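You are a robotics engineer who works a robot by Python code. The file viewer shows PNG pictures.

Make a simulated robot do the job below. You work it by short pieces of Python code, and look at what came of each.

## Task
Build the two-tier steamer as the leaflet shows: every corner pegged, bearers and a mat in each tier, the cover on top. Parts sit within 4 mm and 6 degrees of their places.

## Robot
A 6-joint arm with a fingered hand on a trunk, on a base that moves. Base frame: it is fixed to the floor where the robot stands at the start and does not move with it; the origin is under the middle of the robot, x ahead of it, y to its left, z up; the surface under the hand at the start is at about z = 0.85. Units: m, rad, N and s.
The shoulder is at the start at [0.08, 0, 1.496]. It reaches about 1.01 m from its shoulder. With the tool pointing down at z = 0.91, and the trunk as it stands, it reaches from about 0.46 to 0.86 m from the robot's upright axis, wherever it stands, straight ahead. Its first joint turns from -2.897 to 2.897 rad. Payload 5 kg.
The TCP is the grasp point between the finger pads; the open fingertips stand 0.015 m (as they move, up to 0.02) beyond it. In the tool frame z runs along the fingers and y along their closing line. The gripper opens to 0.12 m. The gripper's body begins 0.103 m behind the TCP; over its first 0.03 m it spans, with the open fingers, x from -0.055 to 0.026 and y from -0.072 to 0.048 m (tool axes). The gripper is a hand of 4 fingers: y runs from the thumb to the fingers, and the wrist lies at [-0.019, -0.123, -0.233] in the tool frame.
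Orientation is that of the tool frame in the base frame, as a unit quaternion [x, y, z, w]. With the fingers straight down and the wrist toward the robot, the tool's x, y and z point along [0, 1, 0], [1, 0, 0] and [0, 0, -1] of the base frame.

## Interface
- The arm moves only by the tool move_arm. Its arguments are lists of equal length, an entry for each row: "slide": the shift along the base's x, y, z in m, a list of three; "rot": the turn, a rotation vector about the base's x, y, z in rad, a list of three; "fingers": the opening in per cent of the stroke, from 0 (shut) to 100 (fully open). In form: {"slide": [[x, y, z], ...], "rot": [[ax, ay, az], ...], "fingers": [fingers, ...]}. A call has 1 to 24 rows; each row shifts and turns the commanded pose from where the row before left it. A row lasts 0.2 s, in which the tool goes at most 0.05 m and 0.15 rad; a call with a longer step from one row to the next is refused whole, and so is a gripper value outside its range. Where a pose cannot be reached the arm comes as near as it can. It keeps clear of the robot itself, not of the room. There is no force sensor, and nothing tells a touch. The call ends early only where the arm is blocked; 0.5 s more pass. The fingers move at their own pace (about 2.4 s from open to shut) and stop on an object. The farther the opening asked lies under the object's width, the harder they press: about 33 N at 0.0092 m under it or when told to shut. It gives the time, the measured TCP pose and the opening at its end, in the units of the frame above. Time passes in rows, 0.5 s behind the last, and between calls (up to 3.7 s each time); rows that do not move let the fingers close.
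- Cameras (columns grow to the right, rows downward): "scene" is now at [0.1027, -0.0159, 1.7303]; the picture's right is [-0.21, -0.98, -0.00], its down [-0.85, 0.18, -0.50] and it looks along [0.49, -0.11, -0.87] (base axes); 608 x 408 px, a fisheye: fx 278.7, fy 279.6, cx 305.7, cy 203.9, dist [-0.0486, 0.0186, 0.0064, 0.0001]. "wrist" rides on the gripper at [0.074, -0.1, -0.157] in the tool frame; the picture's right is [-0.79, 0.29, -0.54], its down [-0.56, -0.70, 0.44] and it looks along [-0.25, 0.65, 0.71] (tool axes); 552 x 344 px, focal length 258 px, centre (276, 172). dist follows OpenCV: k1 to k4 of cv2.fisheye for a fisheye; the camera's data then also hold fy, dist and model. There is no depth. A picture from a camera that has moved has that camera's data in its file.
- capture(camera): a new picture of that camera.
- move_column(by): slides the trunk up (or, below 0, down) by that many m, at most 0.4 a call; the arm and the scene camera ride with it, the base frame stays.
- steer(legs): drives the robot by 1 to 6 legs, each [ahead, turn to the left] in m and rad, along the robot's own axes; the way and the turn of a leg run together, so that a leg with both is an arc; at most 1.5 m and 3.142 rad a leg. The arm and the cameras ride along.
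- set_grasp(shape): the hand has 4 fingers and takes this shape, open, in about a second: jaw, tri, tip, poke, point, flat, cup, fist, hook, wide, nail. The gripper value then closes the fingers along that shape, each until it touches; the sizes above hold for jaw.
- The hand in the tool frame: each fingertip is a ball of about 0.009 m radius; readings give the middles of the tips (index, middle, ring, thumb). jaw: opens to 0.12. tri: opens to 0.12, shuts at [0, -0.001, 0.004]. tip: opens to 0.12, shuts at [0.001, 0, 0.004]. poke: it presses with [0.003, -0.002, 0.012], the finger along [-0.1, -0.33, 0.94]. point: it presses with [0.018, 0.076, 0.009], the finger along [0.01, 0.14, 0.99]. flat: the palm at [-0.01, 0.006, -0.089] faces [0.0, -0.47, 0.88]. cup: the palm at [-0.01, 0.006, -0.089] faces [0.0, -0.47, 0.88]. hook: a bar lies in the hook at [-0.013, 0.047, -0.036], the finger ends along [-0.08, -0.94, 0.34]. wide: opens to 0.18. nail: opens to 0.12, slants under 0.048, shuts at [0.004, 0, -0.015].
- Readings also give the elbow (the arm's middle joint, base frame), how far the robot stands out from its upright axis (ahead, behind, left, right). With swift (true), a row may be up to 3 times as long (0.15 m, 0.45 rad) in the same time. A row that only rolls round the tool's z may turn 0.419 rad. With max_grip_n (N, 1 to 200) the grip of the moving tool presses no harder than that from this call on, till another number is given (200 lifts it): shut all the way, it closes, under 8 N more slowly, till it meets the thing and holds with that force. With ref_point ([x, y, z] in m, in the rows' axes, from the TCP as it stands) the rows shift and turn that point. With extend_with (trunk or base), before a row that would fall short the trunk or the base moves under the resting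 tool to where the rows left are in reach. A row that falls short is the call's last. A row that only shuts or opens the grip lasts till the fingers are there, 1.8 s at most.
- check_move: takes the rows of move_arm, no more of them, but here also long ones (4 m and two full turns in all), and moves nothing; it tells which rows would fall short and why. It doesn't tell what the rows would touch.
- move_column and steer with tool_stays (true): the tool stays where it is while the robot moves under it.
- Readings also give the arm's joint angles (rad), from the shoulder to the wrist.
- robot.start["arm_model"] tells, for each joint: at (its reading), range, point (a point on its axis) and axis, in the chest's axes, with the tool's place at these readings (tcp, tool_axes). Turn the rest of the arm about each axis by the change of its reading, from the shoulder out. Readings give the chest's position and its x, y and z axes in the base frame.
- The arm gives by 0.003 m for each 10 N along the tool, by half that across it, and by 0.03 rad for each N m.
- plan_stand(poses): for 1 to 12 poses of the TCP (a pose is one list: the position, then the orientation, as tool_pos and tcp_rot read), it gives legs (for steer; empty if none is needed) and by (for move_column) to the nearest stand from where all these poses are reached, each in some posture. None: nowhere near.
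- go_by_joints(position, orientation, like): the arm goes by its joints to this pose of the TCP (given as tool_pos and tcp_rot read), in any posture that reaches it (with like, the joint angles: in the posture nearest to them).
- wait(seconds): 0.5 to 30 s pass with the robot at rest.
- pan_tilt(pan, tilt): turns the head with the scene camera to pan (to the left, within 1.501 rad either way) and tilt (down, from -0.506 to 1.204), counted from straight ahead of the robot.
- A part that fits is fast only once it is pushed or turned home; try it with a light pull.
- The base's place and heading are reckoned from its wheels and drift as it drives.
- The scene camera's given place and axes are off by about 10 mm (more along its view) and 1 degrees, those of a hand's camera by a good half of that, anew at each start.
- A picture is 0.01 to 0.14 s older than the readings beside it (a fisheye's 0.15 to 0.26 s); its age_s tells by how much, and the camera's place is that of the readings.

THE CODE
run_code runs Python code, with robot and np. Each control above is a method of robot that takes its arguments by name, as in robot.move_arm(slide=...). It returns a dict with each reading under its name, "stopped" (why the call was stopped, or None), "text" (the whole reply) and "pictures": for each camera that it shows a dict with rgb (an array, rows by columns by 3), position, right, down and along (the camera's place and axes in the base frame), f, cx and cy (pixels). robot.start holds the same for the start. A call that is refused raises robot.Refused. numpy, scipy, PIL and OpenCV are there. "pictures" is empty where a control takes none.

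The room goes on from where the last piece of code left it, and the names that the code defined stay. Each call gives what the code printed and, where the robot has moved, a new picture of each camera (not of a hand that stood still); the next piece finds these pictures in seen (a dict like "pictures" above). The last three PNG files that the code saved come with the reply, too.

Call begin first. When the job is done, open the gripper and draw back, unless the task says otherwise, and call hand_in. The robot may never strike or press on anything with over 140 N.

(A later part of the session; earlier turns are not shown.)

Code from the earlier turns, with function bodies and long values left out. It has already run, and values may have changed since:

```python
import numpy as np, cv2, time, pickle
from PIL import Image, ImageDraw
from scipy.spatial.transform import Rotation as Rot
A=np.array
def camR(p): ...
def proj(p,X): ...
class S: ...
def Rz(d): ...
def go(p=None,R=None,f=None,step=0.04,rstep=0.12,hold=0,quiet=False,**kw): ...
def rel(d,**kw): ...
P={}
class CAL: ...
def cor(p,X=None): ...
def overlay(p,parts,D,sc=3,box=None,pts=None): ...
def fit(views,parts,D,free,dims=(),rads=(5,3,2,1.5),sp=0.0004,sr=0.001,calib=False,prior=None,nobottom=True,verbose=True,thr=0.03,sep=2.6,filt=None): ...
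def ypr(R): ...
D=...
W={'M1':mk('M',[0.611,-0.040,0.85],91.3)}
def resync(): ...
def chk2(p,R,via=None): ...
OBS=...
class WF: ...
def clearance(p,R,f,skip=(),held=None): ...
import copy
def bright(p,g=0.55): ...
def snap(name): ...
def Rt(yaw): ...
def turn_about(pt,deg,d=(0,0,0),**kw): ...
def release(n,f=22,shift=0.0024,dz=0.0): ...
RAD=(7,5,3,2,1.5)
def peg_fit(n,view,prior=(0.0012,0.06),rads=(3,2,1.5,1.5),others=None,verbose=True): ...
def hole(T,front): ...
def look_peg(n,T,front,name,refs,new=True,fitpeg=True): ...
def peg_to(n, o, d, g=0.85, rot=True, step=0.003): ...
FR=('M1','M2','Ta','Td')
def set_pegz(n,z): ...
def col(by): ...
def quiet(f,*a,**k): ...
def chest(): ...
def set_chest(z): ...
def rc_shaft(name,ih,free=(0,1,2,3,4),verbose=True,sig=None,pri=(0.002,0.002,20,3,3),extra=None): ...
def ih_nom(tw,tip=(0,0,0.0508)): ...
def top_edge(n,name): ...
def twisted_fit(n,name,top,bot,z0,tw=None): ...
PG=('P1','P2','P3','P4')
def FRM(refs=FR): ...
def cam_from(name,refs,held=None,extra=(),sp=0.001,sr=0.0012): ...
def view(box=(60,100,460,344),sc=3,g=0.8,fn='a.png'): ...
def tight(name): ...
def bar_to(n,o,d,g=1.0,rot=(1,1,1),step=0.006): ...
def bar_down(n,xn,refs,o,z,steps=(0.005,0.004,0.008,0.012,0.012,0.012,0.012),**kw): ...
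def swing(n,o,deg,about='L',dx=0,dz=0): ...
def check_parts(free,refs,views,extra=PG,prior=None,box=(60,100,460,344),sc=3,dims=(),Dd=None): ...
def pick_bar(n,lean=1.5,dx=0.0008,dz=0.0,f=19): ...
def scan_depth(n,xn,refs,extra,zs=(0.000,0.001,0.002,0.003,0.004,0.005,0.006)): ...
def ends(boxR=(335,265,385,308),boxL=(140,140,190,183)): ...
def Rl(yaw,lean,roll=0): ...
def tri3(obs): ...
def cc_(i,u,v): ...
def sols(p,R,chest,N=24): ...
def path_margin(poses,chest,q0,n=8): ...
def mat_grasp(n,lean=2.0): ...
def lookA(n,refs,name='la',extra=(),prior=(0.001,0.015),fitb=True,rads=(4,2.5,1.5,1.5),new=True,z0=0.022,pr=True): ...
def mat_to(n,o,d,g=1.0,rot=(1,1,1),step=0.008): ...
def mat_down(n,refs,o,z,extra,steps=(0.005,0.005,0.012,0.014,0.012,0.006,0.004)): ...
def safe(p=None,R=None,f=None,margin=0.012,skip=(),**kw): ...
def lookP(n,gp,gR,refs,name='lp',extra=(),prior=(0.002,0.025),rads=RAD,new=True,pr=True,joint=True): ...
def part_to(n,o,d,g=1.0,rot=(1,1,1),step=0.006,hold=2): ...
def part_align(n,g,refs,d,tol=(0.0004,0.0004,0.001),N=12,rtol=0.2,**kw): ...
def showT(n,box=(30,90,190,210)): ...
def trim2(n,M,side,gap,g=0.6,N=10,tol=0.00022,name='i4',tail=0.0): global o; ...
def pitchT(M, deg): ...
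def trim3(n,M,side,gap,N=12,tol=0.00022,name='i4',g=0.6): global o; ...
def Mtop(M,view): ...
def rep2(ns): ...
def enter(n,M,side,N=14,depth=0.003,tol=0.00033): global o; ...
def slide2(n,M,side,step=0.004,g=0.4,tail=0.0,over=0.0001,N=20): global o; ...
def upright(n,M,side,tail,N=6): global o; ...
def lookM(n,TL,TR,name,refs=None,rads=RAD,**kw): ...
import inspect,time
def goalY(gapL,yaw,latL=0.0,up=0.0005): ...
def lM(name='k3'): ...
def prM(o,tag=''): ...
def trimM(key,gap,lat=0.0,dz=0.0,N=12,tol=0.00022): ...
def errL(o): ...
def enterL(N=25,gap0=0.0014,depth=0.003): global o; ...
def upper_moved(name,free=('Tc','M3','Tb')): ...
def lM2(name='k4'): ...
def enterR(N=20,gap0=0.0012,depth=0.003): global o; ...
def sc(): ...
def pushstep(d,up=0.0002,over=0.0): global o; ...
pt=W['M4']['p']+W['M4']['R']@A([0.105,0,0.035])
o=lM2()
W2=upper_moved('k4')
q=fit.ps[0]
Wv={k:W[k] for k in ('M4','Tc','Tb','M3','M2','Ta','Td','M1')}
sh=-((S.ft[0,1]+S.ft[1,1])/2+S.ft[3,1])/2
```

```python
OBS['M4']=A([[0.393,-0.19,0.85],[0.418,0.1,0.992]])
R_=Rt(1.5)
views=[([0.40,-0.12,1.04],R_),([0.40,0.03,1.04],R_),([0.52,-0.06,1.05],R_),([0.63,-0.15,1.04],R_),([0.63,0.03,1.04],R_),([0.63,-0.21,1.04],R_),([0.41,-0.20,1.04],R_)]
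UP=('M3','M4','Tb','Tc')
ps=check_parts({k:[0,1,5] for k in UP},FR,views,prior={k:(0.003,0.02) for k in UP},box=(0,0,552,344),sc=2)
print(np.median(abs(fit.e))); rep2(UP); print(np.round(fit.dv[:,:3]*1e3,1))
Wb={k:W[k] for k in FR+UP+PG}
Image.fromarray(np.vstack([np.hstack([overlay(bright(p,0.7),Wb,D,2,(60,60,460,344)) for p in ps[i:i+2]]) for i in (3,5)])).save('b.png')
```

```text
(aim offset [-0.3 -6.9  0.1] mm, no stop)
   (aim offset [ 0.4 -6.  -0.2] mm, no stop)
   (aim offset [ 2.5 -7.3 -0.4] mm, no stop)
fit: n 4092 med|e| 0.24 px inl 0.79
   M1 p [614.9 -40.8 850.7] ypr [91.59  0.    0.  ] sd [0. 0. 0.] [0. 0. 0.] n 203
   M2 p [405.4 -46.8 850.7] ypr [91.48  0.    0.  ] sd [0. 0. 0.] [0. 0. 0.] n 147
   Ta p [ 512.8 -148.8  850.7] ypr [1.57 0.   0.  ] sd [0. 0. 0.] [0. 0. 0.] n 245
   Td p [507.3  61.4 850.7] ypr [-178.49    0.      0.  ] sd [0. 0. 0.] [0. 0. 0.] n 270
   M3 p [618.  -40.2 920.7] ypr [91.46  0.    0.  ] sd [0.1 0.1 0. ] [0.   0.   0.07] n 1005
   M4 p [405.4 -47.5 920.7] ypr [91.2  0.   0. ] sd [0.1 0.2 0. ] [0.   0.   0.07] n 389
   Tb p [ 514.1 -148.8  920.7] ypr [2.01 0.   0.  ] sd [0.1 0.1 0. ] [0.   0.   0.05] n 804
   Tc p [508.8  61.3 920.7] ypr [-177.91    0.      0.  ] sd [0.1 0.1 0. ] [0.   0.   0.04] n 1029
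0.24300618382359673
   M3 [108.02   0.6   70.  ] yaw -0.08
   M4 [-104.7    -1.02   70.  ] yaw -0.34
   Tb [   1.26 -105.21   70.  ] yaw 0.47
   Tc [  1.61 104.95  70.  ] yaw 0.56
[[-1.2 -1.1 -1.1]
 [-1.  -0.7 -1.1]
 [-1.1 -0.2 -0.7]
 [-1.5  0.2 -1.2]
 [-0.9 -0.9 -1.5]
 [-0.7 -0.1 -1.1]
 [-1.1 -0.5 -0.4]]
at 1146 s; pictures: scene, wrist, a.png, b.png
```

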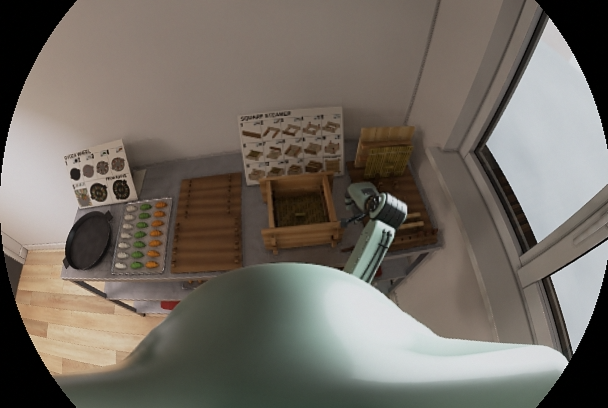

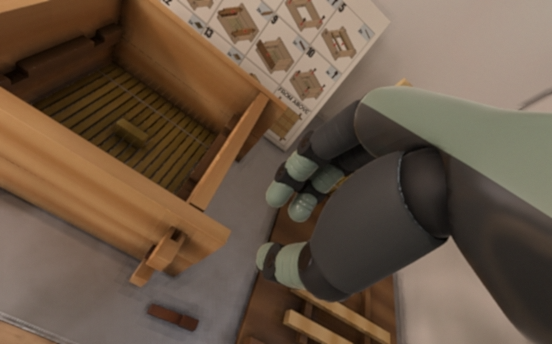

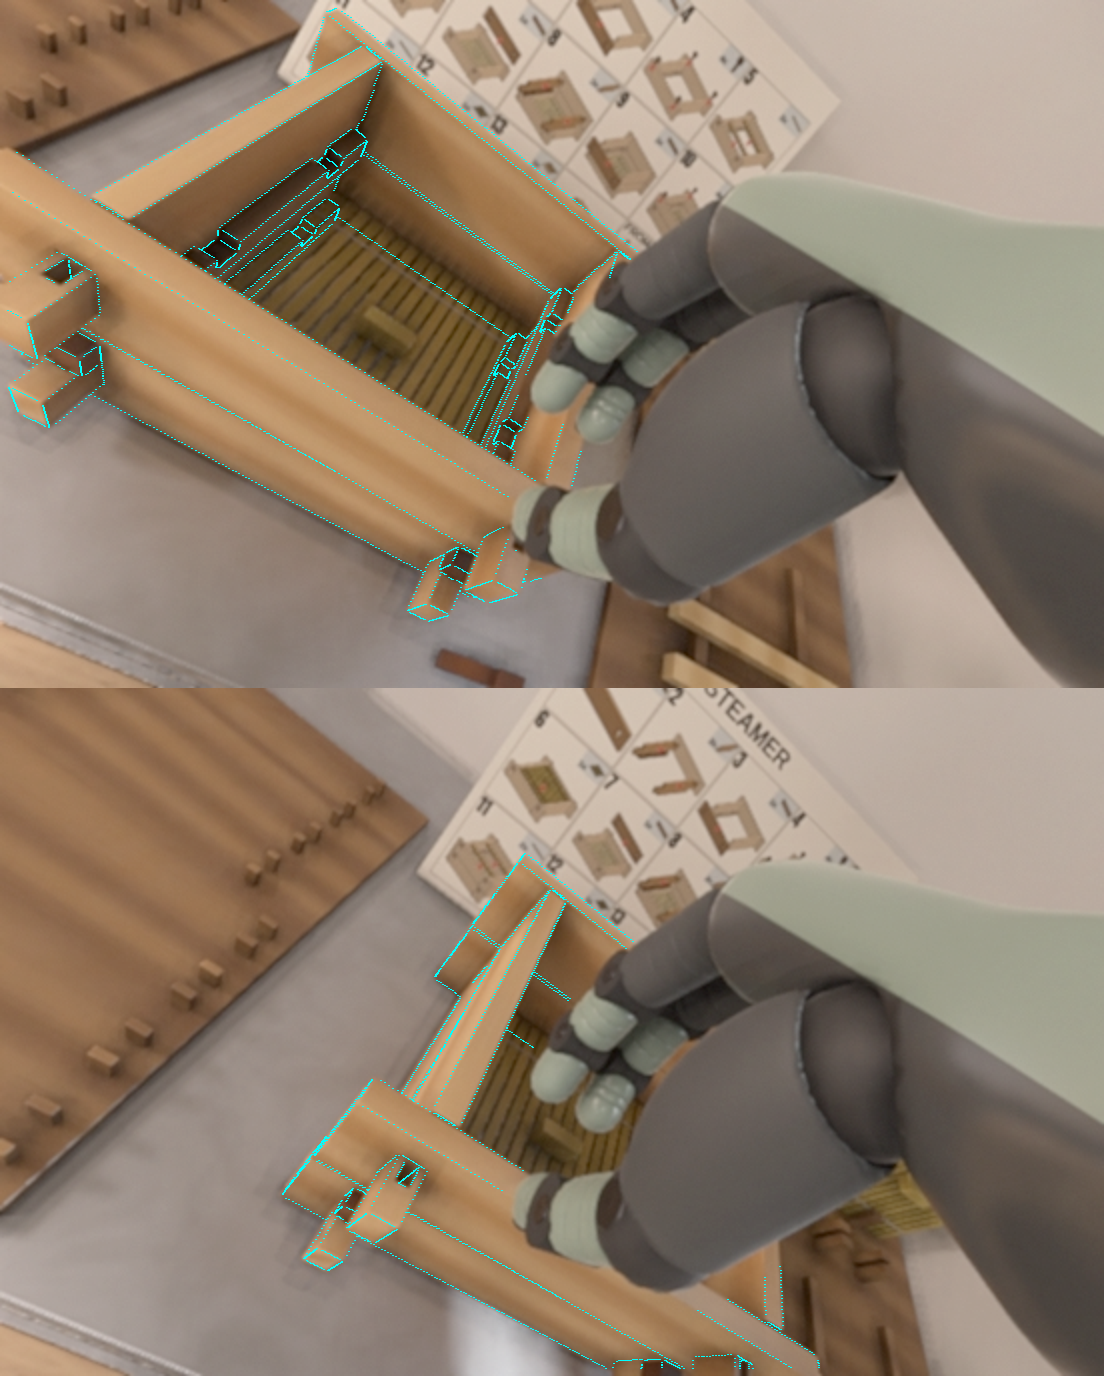

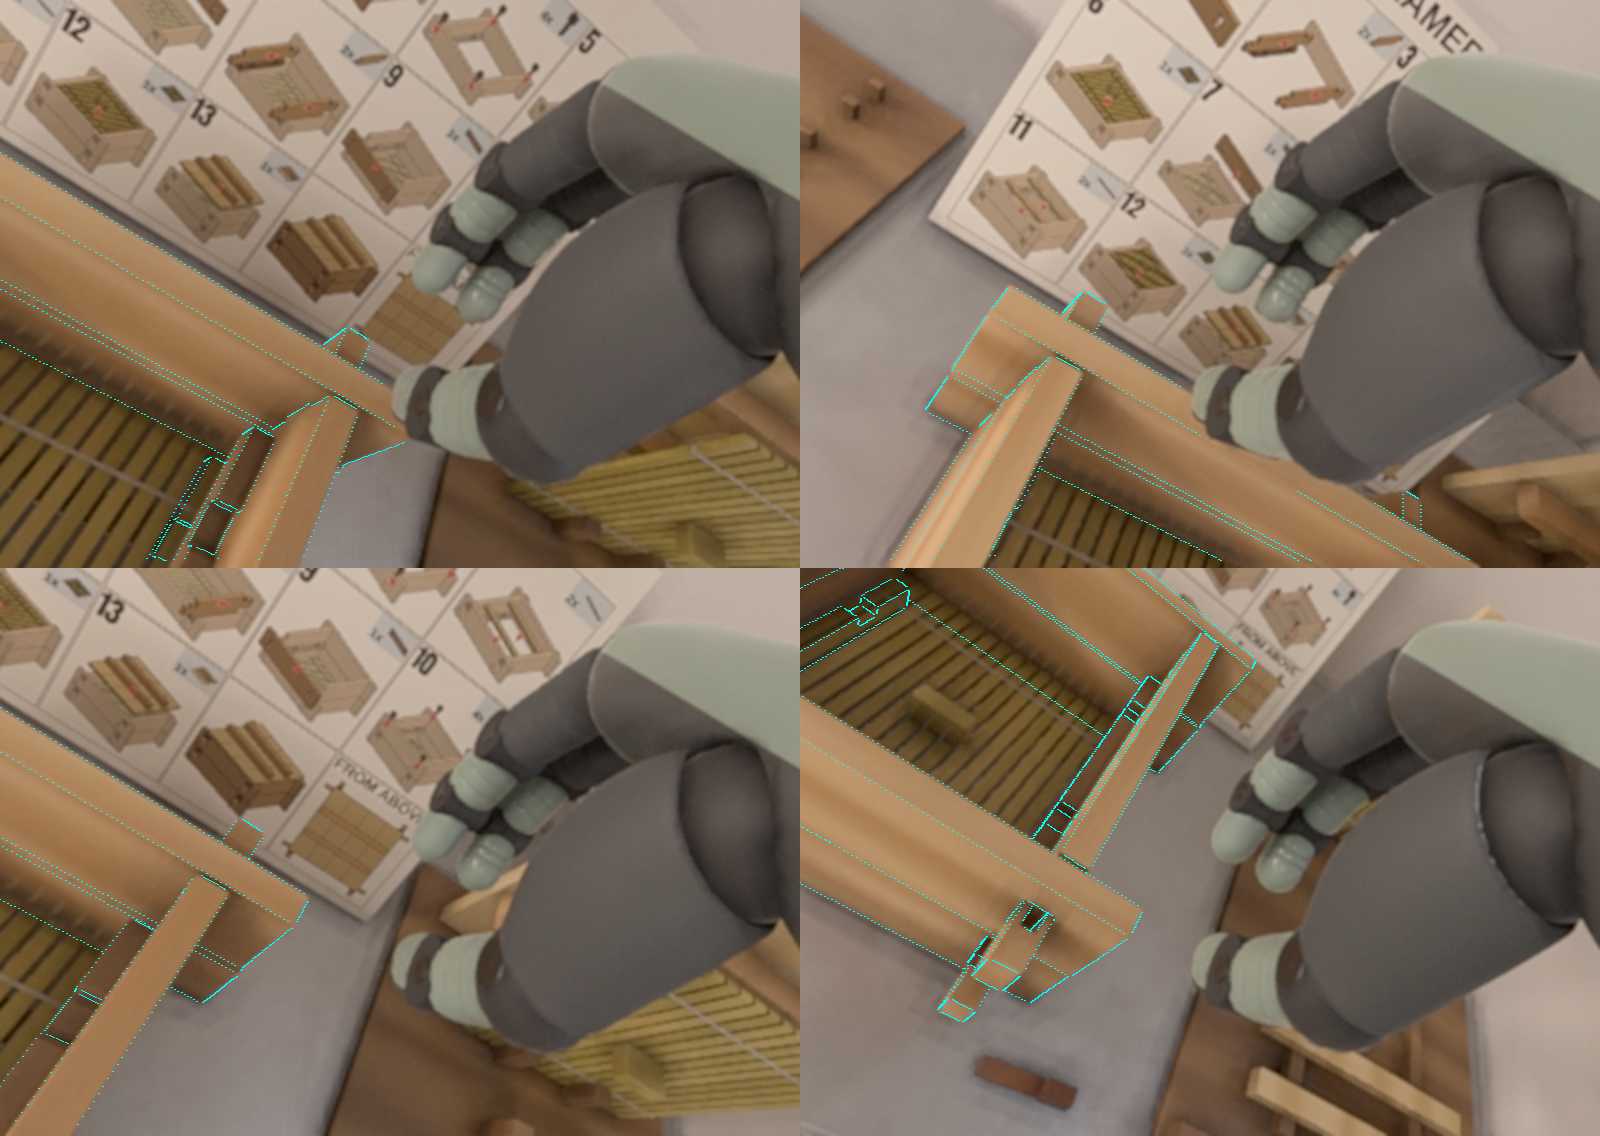

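```python
def crop_at(p,X,r=22,sc=9,g=0.7):
    u,v=np.round(proj(p,X)).astype(int); im=np.pad(bright(p,g)['rgb'],((60,60),(60,60),(0,0)))
    return np.array(Image.fromarray(im[v+60-r:v+60+r,u+60-r:u+60+r]).resize((2*r*sc,2*r*sc),Image.BICUBIC))
def joint(T,front): 
    t=W[T]; ex=t['R'][:,0]; ex=ex*(1 if (ex[0]<0)==front else -1); return t['p']+[0,0,0.07]+ex*0.098
ims=[crop_at(ps[0],joint('Tc',1)),crop_at(ps[1],joint('Tc',1)),crop_at(ps[6],joint('Tb',1)),crop_at(ps[0],hole('Tc',1)),
     crop_at(ps[4],joint('Tc',0)),crop_at(ps[3],joint('Tb',0)),crop_at(ps[5],joint('Tb',0)),crop_at(ps[6],hole('Tb',1))]
Image.fromarray(np.vstack([np.hstack(ims[:4]),np.hstack(ims[4:])])).save('a.png')
```

```text
at 1146 s; pictures: a.png
```

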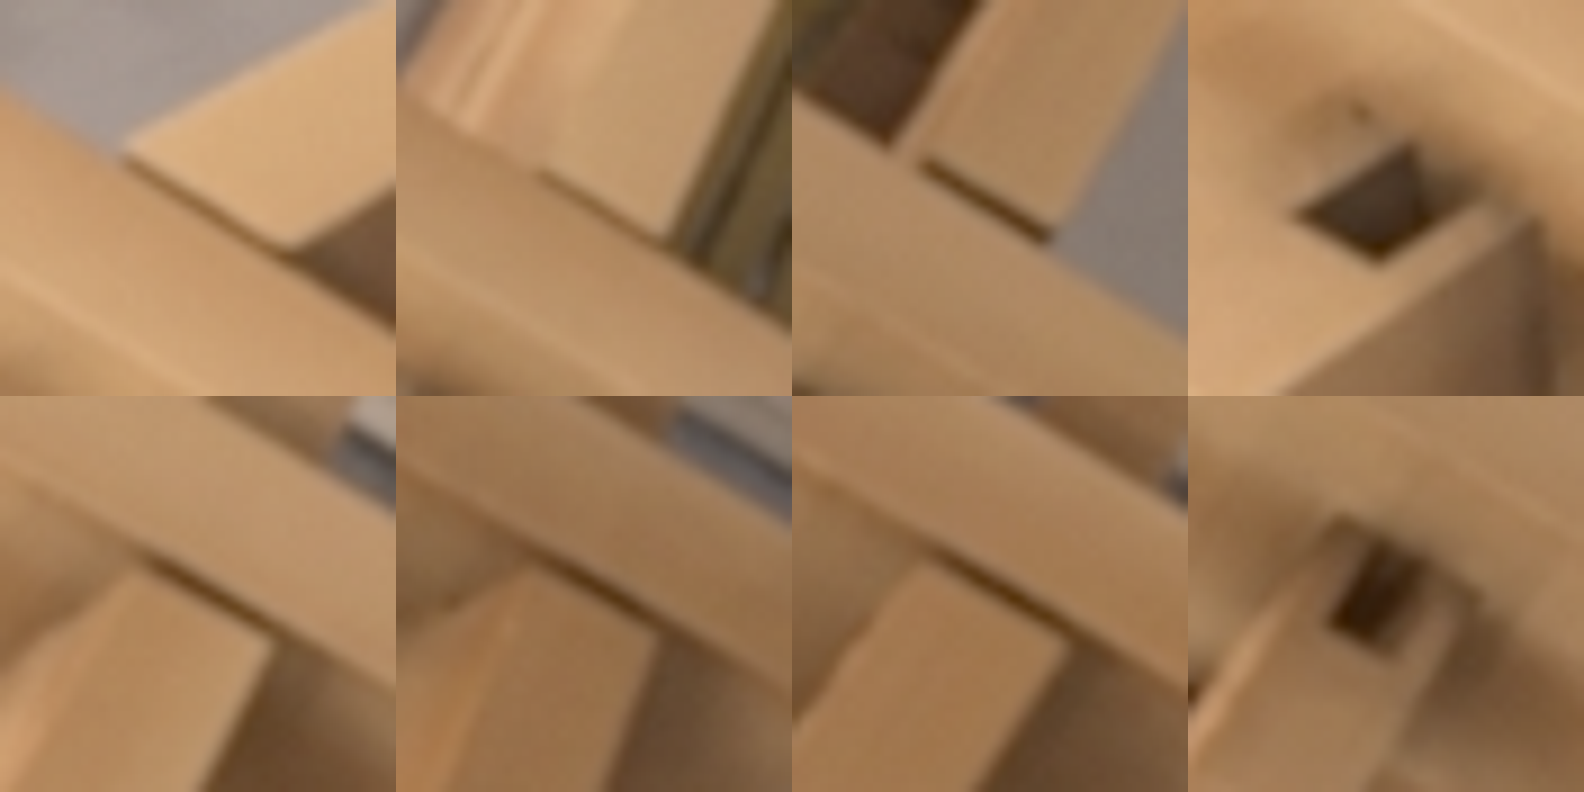

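```python
m=W['M3']; Rm=Rz(ypr(m['R'])[0]-90); Rg=Rt(ypr(m['R'])[0]-90)
go(f=34,hold=3,quiet=True,max_grip_n=12); print(S.ft,S.w)
fy=S.ft[:2,1].min()-0.009
pg=m['p']+Rm@A([0.007+0.004-fy,0,0.037]); print(pg,fy)
print(clearance(pg,Rg,34,skip=('M3','M1')))
safe(pg+[0,0,0.075],Rg,hold=1,quiet=True); safe(pg+[0,0,0.05],Rg,hold=2,quiet=True,skip=('M3','M1')); snap('p0')
q,_=cam_from('p0',FR+UP); print('finger gap',np.round(((S.tp+S.ft[[0,1,3]]@S.tR.T-m['p'])@Rm)*1e3,1))
```

```text
[[ 0.0114  0.0287  0.0051]
 [-0.0117  0.0287  0.0038]
 [-0.0325 -0.0077 -0.0651]
 [-0.0001 -0.0306  0.0031]] 0.0407
[ 0.6093 -0.0404  0.9577] 0.019700000000000002
(np.float64(0.03771852510012884), 'TR2', np.float64(0.9883557818968598))
finger gap [[ 21.1   9.3  81.3]
 [ 21.2 -13.8  82.6]
 [-38.1  -2.6  80.2]]
at 1150 s; pictures: scene, wrist
```

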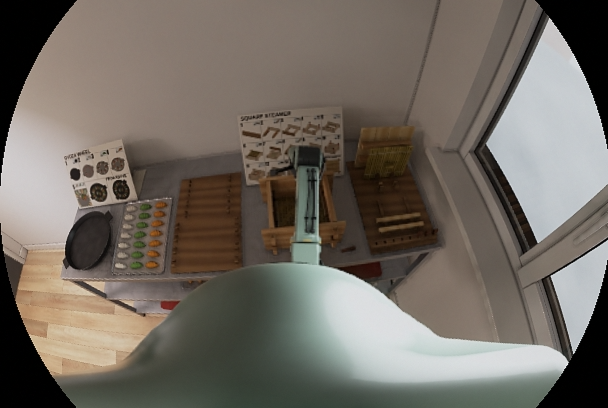

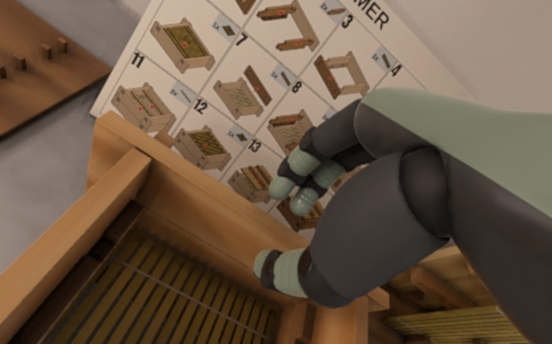

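```python
def fitU(name,free=('M3','Tc','Tb'),dof=[0,1,5],new=True,pr=True):
    if new: snap(name); tight(name)
    Wb={k:W[k] for k in FR+UP}
    q=fit([cor(name)],Wb,D,{**{k:'' for k in FR},**{k:dof for k in free}},rads=RAD,sp=0.0006,sr=0.0008,prior={k:(0.002,0.006) for k in free},verbose=False)[0]
    S.pv=q; S.Wr=Wb; c,Rm=FRM(FR)
    Rc=camR(q); Rc0=Rc@Rot.from_rotvec(CAL.X[3:]).as_matrix().T; S.tR=Rc0@CAL.MR.T; S.tp=q['position']-Rc0@CAL.X[:3]-S.tR@CAL.MP
    if pr: print('  ',*['%s %s %.2f;'%(k,np.round((Rm.T@(W[k]['p']-c))[:2]*1e3,1),(ypr(W[k]['R'])[0]-ypr(Rm)[0]+45)%90-45) for k in free],'tips',np.round(((S.tp+S.ft[[0,1]]@S.tR.T-c)@Rm)[:,0]*1e3-9-7,1),'dcam',np.round(fit.dv[0,:3]*1e3,1))
col(-0.024); col(-0.024); fitU('p1')
for i in range(5):
    go(S.cp+Rm@A([-0.0015 if i<3 else -0.001,0,0]),step=0.001,hold=1,quiet=True); fitU('p1')
view(box=(60,100,400,344))
```

```text
M3 [108.4   1.3] -0.07; Tc [  1.8 105.6] 0.62; Tb [   1.5 -104.9] 0.55; tips [113.  113.1] dcam [-0.4  0.3 -1.5]
   M3 [109.4   1.3] -0.04; Tc [  2.8 105.7] 0.62; Tb [   2.7 -104.7] 0.54; tips [113.2 113.3] dcam [-0.   0.3 -0.8]
   M3 [109.3   1.4] -0.09; Tc [  2.7 105.8] 0.59; Tb [   2.3 -104.8] 0.59; tips [112.1 112.2] dcam [ 0.3  0.5 -1.7]
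   M3 [107.6   1.4] -0.15; Tc [  1.1 105.9] 0.51; Tb [   3.2 -104.7] 0.56; tips [109.  109.1] dcam [-0.2  0.2 -1.1]
   M3 [109.4   1.3] -0.05; Tc [  2.9 105.7] 0.57; Tb [   5.3 -104.6] 0.54; tips [109.5 109.6] dcam [-0.4  0.1 -1.4]
   M3 [108.3   1.4] -0.04; Tc [  1.7 105.8] 0.59; Tb [   4.6 -104.5] 0.51; tips [107.7 107.8] dcam [-0.1  0.1 -1.3]
at 1156 s; pictures: scene, wrist, a.png
```

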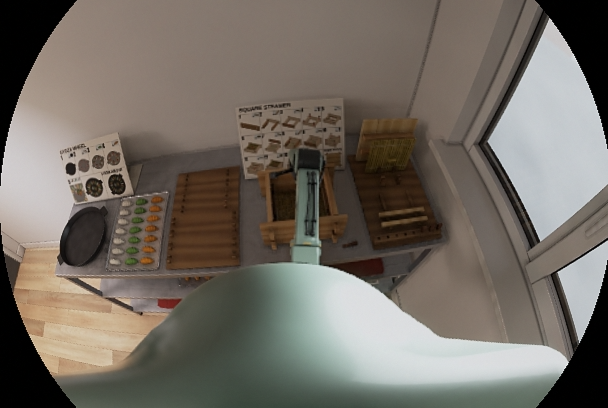

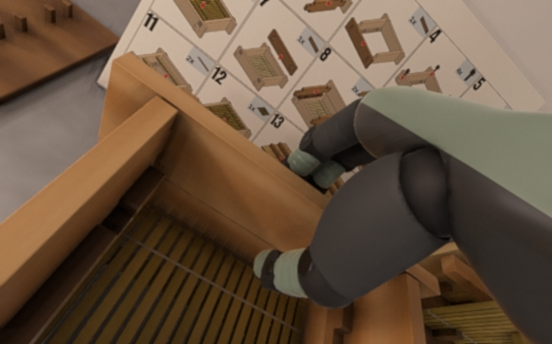

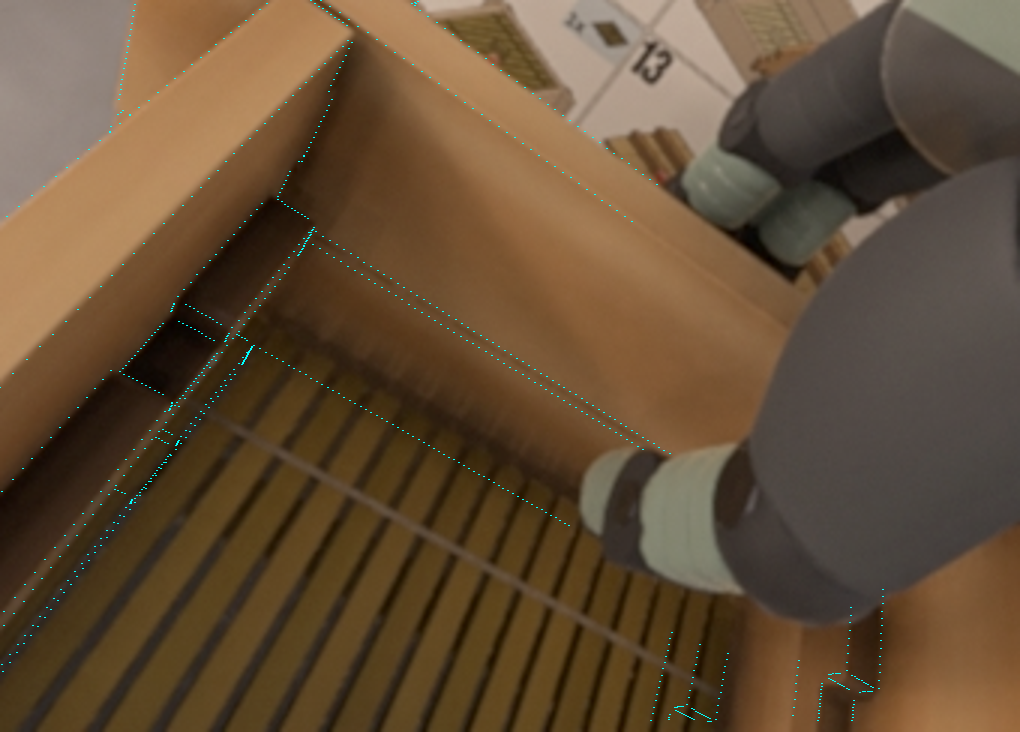

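```python
x0=cor('p1')['tp'].copy()
def relrep():
    c,Rm=FRM(FR); g=(Rm.T@(W['M3']['p']+W['M3']['R']@A([0.105,0,0])-W['Tc']['p']))[0]-0.105
    t=((S.tp+S.ft[[0,1]]@S.tR.T-W['M3']['p'])@Rm)[:,0]*1e3-16
    print('      gap M3-Tc %.2f'%(g*1e3),'tips-M3',np.round(t,1),'travel',np.round((cor('p1')['tp']-x0)*1e3,1),S.ft[:2,1])
relrep()
for i in range(3):
    go(S.cp+Rm@A([-0.001,0,0]),step=0.001,hold=1,quiet=True); fitU('p1',free=('M3','Tc')); relrep()
Image.fromarray(crop_at(S.pv,joint('Tc',0),r=40,sc=8)).save('a.png')
```

```text
gap M3-Tc 1.69 tips-M3 [-0.6 -0.5] travel [0. 0. 0.] [0.0287 0.0287]
   M3 [107.2   1.2] -0.05; Tc [  0.6 105.7] 0.55; tips [105.9 105.9] dcam [-0.7  0.4 -1.8]
      gap M3-Tc 1.68 tips-M3 [-1.4 -1.3] travel [-1.2 -0.5  1.5] [0.0287 0.0287]
   M3 [108.3   1.1] 0.04; Tc [  1.6 105.5] 0.62; tips [106.8 106.9] dcam [-0.8  0.5 -1.3]
      gap M3-Tc 1.66 tips-M3 [-1.6 -1.5] travel [-0.1 -0.6 -0. ] [0.0287 0.0287]
   M3 [107.3   1.3] 0.14; Tc [  1.8 105.7] 0.66; tips [105.8 105.9] dcam [ 0.2 -0.1 -1.3]
      gap M3-Tc 0.26 tips-M3 [-1.5 -1.5] travel [-2.3  0.4 -0. ] [0.0287 0.0287]
at 1157 s; pictures: scene, wrist, a.png
```

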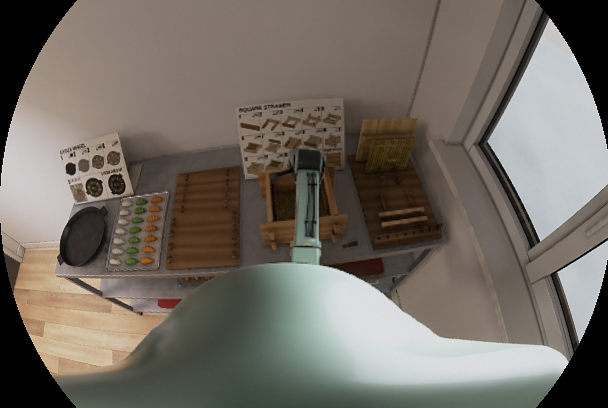

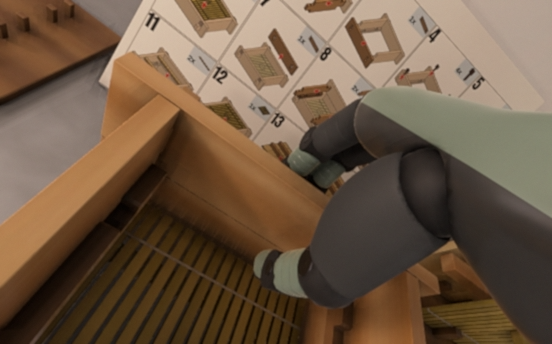

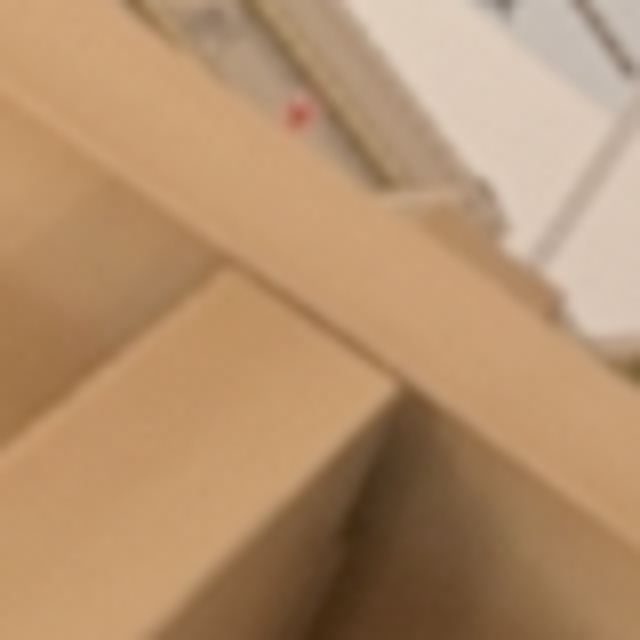

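```python
P['pa']=P['p1']
for i in range(6):
    go(S.cp+Rm@A([-0.0006,0,0]),step=0.001,hold=1,quiet=True); fitU('p1',free=('M3','Tc')); relrep()
    if (cor('p1')['tp']-x0)[0]<-0.0038: break
Image.fromarray(np.hstack([crop_at(S.pv,joint('Tc',0),r=40,sc=8),crop_at(S.pv,joint('Tb',0),r=40,sc=8)])).save('a.png')
```

```text
M3 [107.2   0.8] 0.15; Tc [  1.9 105.3] 0.67; tips [106.8 105.3] dcam [ 0.1  0.1 -1.4]
      gap M3-Tc -0.05 tips-M3 [-0.3 -1.9] travel [-2.7 -0.2 -0. ] [0.0303 0.0287]
   M3 [107.   1.] 0.02; Tc [  1.8 105.3] 0.64; tips [106.  106.1] dcam [ 0.2 -0.2 -2.1]
      gap M3-Tc 0.14 tips-M3 [-1.  -0.9] travel [-3.6  0.1  0.9] [0.0303 0.0302]
   M3 [105.7   0.9] -0.02; Tc [  0.7 105.4] 0.56; tips [104.5 103.8] dcam [ 0.1  0.4 -1.5]
      gap M3-Tc 0.02 tips-M3 [-1.1 -1.9] travel [-5.  -0.5  0.1] [0.0303 0.0295]
at 1159 s; pictures: scene, wrist, a.png
```

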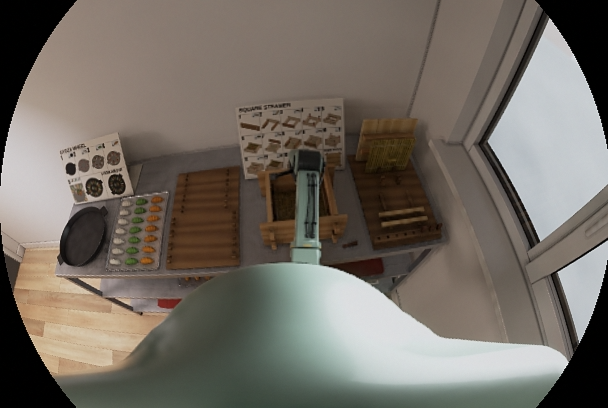

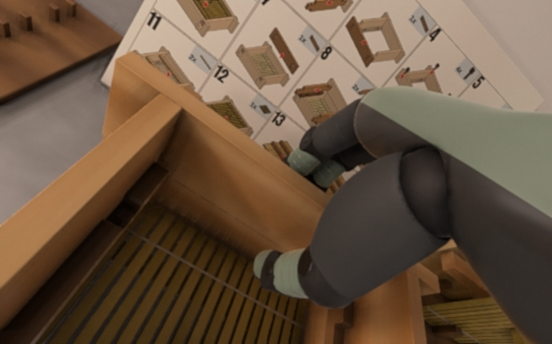

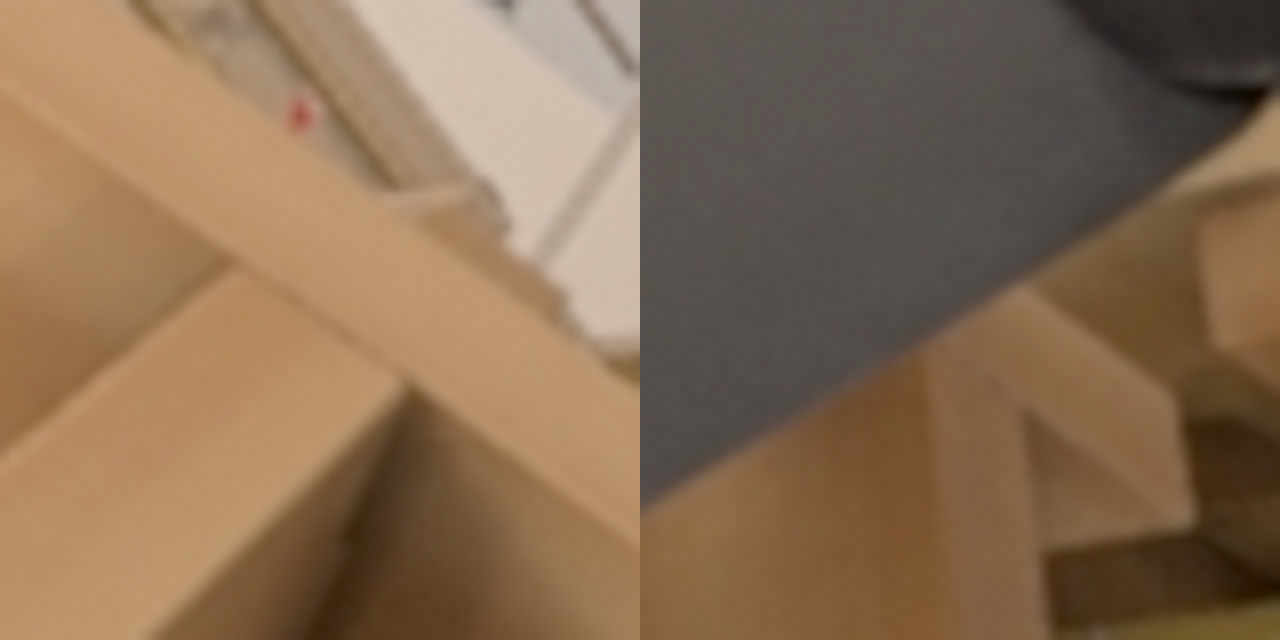

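```python
for i in range(3):
    go(S.cp+Rm@A([-0.0006,0,0]),step=0.001,hold=1,quiet=True); fitU('p1',free=('M3','Tc')); relrep()
    if (cor('p1')['tp']-x0)[0]<-0.0057: break
go(S.cp+Rm@A([0.007,0,0]),step=0.002,hold=1,quiet=True); col(0.03); col(0.04)
c,Rf=FRM(FR)
for k,x in (('M3',0.105),('Tb',0),('Tc',0)):
    d=Rf.T@(W[k]['p']-c); d[0]=x; W[k]['p']=c+Rf@d
go(f=18,hold=1,quiet=True)
VU=[([0.63,-0.15,1.04],R_),([0.63,0.03,1.04],R_),([0.52,-0.06,1.05],R_),([0.40,0.03,1.04],R_),([0.40,-0.12,1.04],R_),([0.41,-0.20,1.04],R_)]
ps=quiet(check_parts,{k:[0,1,5] for k in UP},FR,VU,prior={k:(0.003,0.02) for k in UP},box=(0,0,552,344),sc=2)
print(np.median(abs(fit.e))); rep2(UP)
ims=[crop_at(ps[4],joint('Tc',1)),crop_at(ps[3],joint('Tc',1)),crop_at(ps[5],joint('Tb',1)),crop_at(ps[4],hole('Tc',1)),
     crop_at(ps[1],joint('Tc',0)),crop_at(ps[0],joint('Tb',0)),crop_at(ps[3],hole('Tc',1)),crop_at(ps[5],hole('Tb',1))]
Image.fromarray(np.vstack([np.hstack(ims[:4]),np.hstack(ims[4:])])).save('a.png')
```

```text
M3 [106.1   1.1] 0.02; Tc [  1.1 105.6] 0.53; tips [104.9 104.2] dcam [-0.3  0.5 -1.7]
      gap M3-Tc -0.08 tips-M3 [-1.1 -1.9] travel [-4.1 -1.1  0.9] [0.0303 0.0294]
   M3 [105.8   1.1] 0.04; Tc [  0.8 105.6] 0.55; tips [103.5 104.2] dcam [-0.3  0.5 -1.7]
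      gap M3-Tc 0.00 tips-M3 [-2.4 -1.6] travel [-4.1 -1.2  0.9] [0.0288 0.0294]
   M3 [103.9   1. ] 0.06; Tc [ -1.2 105.6] 0.45; tips [101.5 103.1] dcam [ 0.2  0.3 -0.9]
      gap M3-Tc -0.04 tips-M3 [-2.4 -0.8] travel [-6.4 -1.  -1.3] [0.0286 0.03  ]
NOTE: None ['out of reach, approached as far as the arm can: row 1']
Traceback (most recent call last):
  File "code226", line 10, in <module>
    ps=quiet(check_parts,{k:[0,1,5] for k in UP},FR,VU,prior={k:(0.003,0.02) for k in UP},box=(0,0,552,344),sc=2)
  File "code82", line 4, in quiet
    with contextlib.redirect_stdout(io.StringIO()): return f(*a,**k)
                                                           ~^^^^^^^^
  File "code144", line 7, in check_parts
    safe(A(p),R,hold=2,quiet=True,margin=0.006); snap('c%d'%i); vs.append(cor('c%d'%i))
    ~~~~^^^^^^^^^^^^^^^^^^^^^^^^^^^^^^^^^^^^^^^
  File "code167", line 5, in safe
    try: return _safe0(p,R,f,margin,skip,**kw)
                ~~~~~~^^^^^^^^^^^^^^^^^^^^^^^^
RuntimeError: move was stopped or is off
at 1167 s; pictures: scene, wrist
```

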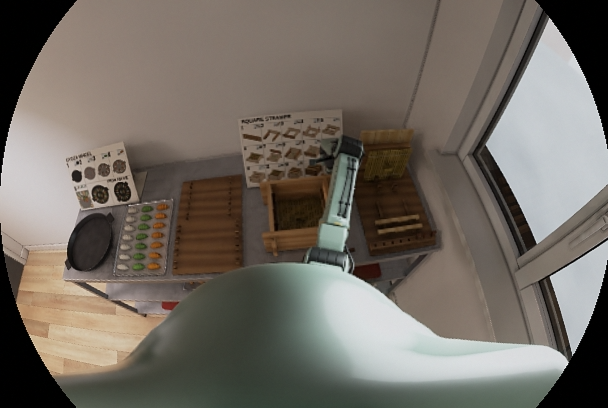

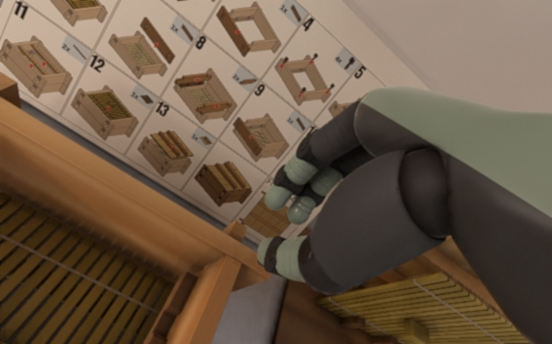

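```python
print(chest(),S.p,S.cp)
resync(); go(S.cp+[0,0,0.01],R_,hold=1,quiet=True); set_chest(1.51); go(hold=2,quiet=True); col(-0.004); resync(); print(chest(),S.p,S.cp)
ps=quiet(check_parts,{k:[0,1,5] for k in UP},FR,VU,prior={k:(0.003,0.02) for k in UP},box=(0,0,552,344),sc=2)
print(np.median(abs(fit.e))); rep2(UP)
ims=[crop_at(ps[4],joint('Tc',1)),crop_at(ps[3],joint('Tc',1)),crop_at(ps[5],joint('Tb',1)),crop_at(ps[4],hole('Tc',1)),
     crop_at(ps[1],joint('Tc',0)),crop_at(ps[0],joint('Tb',0)),crop_at(ps[3],hole('Tc',1)),crop_at(ps[5],hole('Tb',1))]
Image.fromarray(np.vstack([np.hstack(ims[:4]),np.hstack(ims[4:])])).save('a.png')
```

```text
1.5595 [ 0.631  -0.1546  1.0314] [ 0.63 -0.15  1.04]
chest [-0.1195, -0.0001, 1.5144] elbow [0.1848, -0.0732, 1.1801]
t 1169.8 p [ 0.6328 -0.1535  1.0412] err mm [ 2.2  1.2 -0. ] rot err deg [-0.11  0.   -0.21] w 0.02
1.5083 [ 0.6327 -0.1529  1.0379] [ 0.6322 -0.1537  1.0382]
0.21409192018737244
   M3 [103.82   0.99  70.  ] yaw 0.02
   M4 [-107.43   -1.16   70.  ] yaw -0.11
   Tb [  -1.08 -105.26   70.  ] yaw 0.33
   Tc [ -1.11 105.07  70.  ] yaw 0.35
at 1179 s; pictures: scene, wrist, a.png
```

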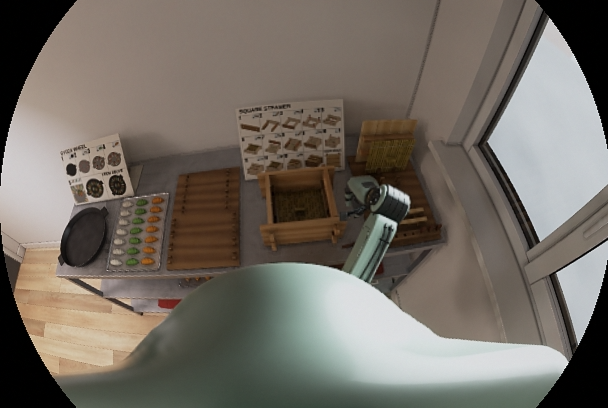

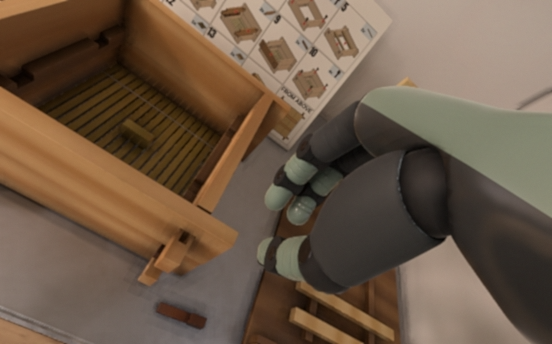

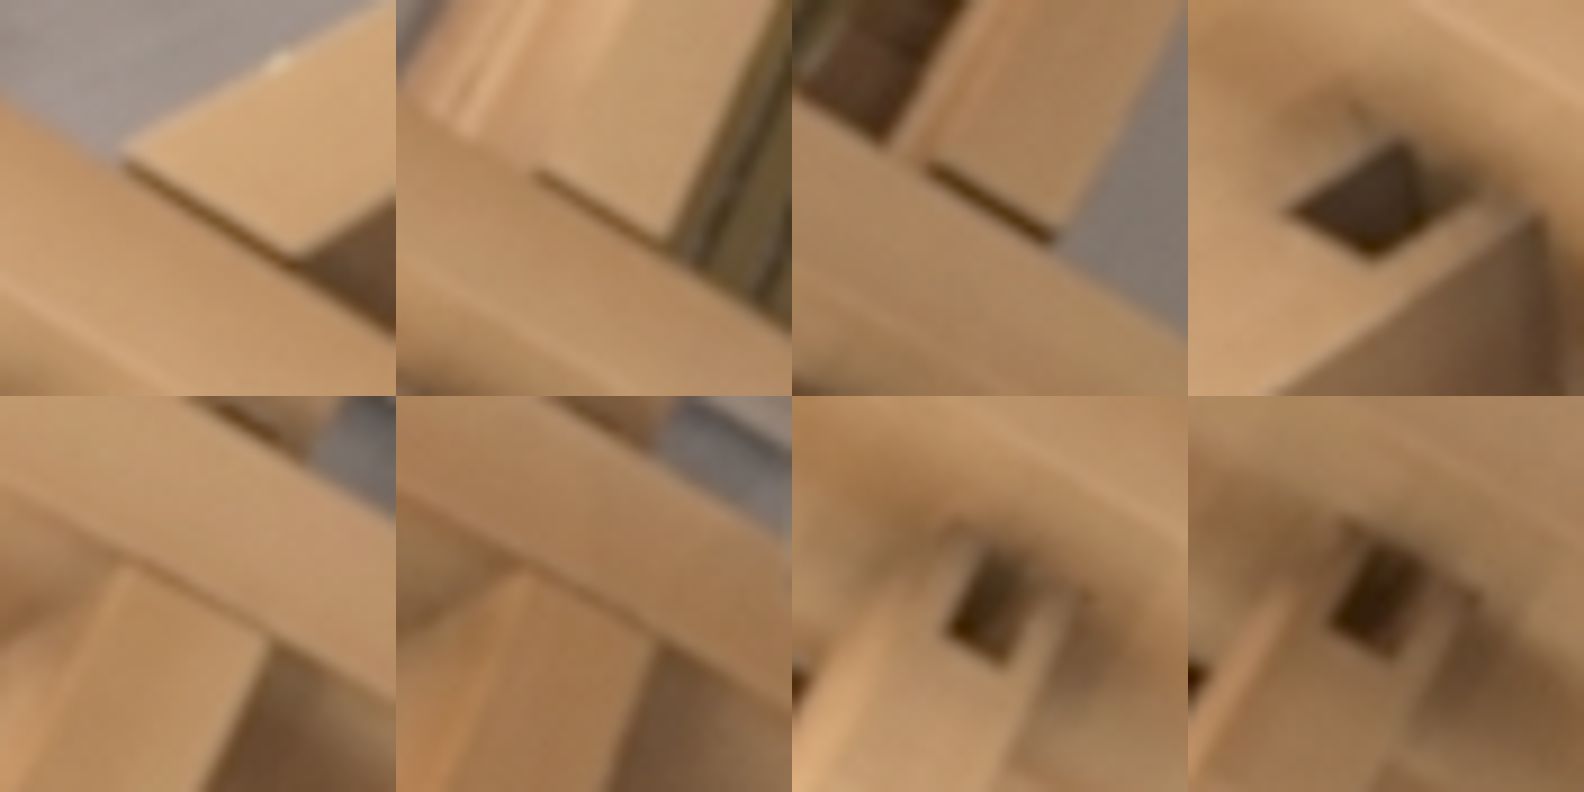

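```python
vs=[cor('c%d'%i) for i in range(6)]
for i,(p,R) in enumerate([([0.30,-0.17,0.99],Rl(1.5,25)),([0.30,-0.05,0.99],Rl(1.5,25))]):
    print(clearance(A(p),R,18), chk2(A(p),R))
W2=copy.deepcopy({k:W[k] for k in FR+UP+PG})
ps=fit(vs,W2,D,{**{k:'' for k in FR},**{k:'all' for k in UP}},rads=(3,2,1.5),sp=0.001,sr=0.0012,prior={k:(0.002,0.02) for k in UP},nobottom=False)
Image.fromarray(np.vstack([np.hstack([overlay(bright(ps[i],0.7),W2,D,5,b),np.array(Image.fromarray(bright(ps[i],0.7)['rgb'][b[1]:b[3],b[0]:b[2]]).resize(((b[2]-b[0])*5,(b[3]-b[1])*5),Image.BICUBIC))]) for i,b in ((5,(110,180,260,300)),(3,(120,180,270,310)))])).save('a.png')
```

```text
(np.float64(0.03982551464033128), 'TR2', np.float64(0.41779685022427415)) every row is in reach
(np.float64(0.052820500782136216), 'TR2', np.float64(0.2907640432398364)) would fall short: row 2 (row 2: the arm would meet the robot's body; short by 0.085 m and 0.175 rad; no clear posture reaches the last pose from here; it does with the base 0.1 m ahead and 0.0 to the left; it does with the tool turned by [-0.017, 0.524, 0.0] rad about the base axes; with extend_with the robot looks for a place from which the rows are in reach)
fit: n 4755 med|e| 0.22 px inl 0.78
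   M1 p [614.9 -40.8 850.7] ypr [91.59  0.    0.  ] sd [0. 0. 0.] [0. 0. 0.] n 270
   M2 p [405.4 -46.8 850.7] ypr [91.48  0.    0.  ] sd [0. 0. 0.] [0. 0. 0.] n 273
   Ta p [ 512.8 -148.8  850.7] ypr [1.57 0.   0.  ] sd [0. 0. 0.] [0. 0. 0.] n 285
   Td p [507.3  61.4 850.7] ypr [-178.49    0.      0.  ] sd [0. 0. 0.] [0. 0. 0.] n 358
   M3 p [613.2 -40.  920.8] ypr [91.56 -0.02  0.13] sd [0.3 0.1 0.3] [0.12 0.21 0.09] n 1147
   M4 p [403.6 -47.5 921.3] ypr [91.15  0.39 -1.06] sd [0.2 0.2 0.4] [0.17 0.22 0.09] n 547
   Tb p [ 511.2 -148.7  921. ] ypr [1.73 0.38 0.36] sd [0.2 0.1 0.3] [0.15 0.12 0.05] n 752
   Tc p [505.5  61.  921.2] ypr [-178.02   -0.36   -0.01] sd [0.1 0.1 0.3] [0.09 0.09 0.04] n 1123
at 1179 s; pictures: scene, wrist, a.png
```

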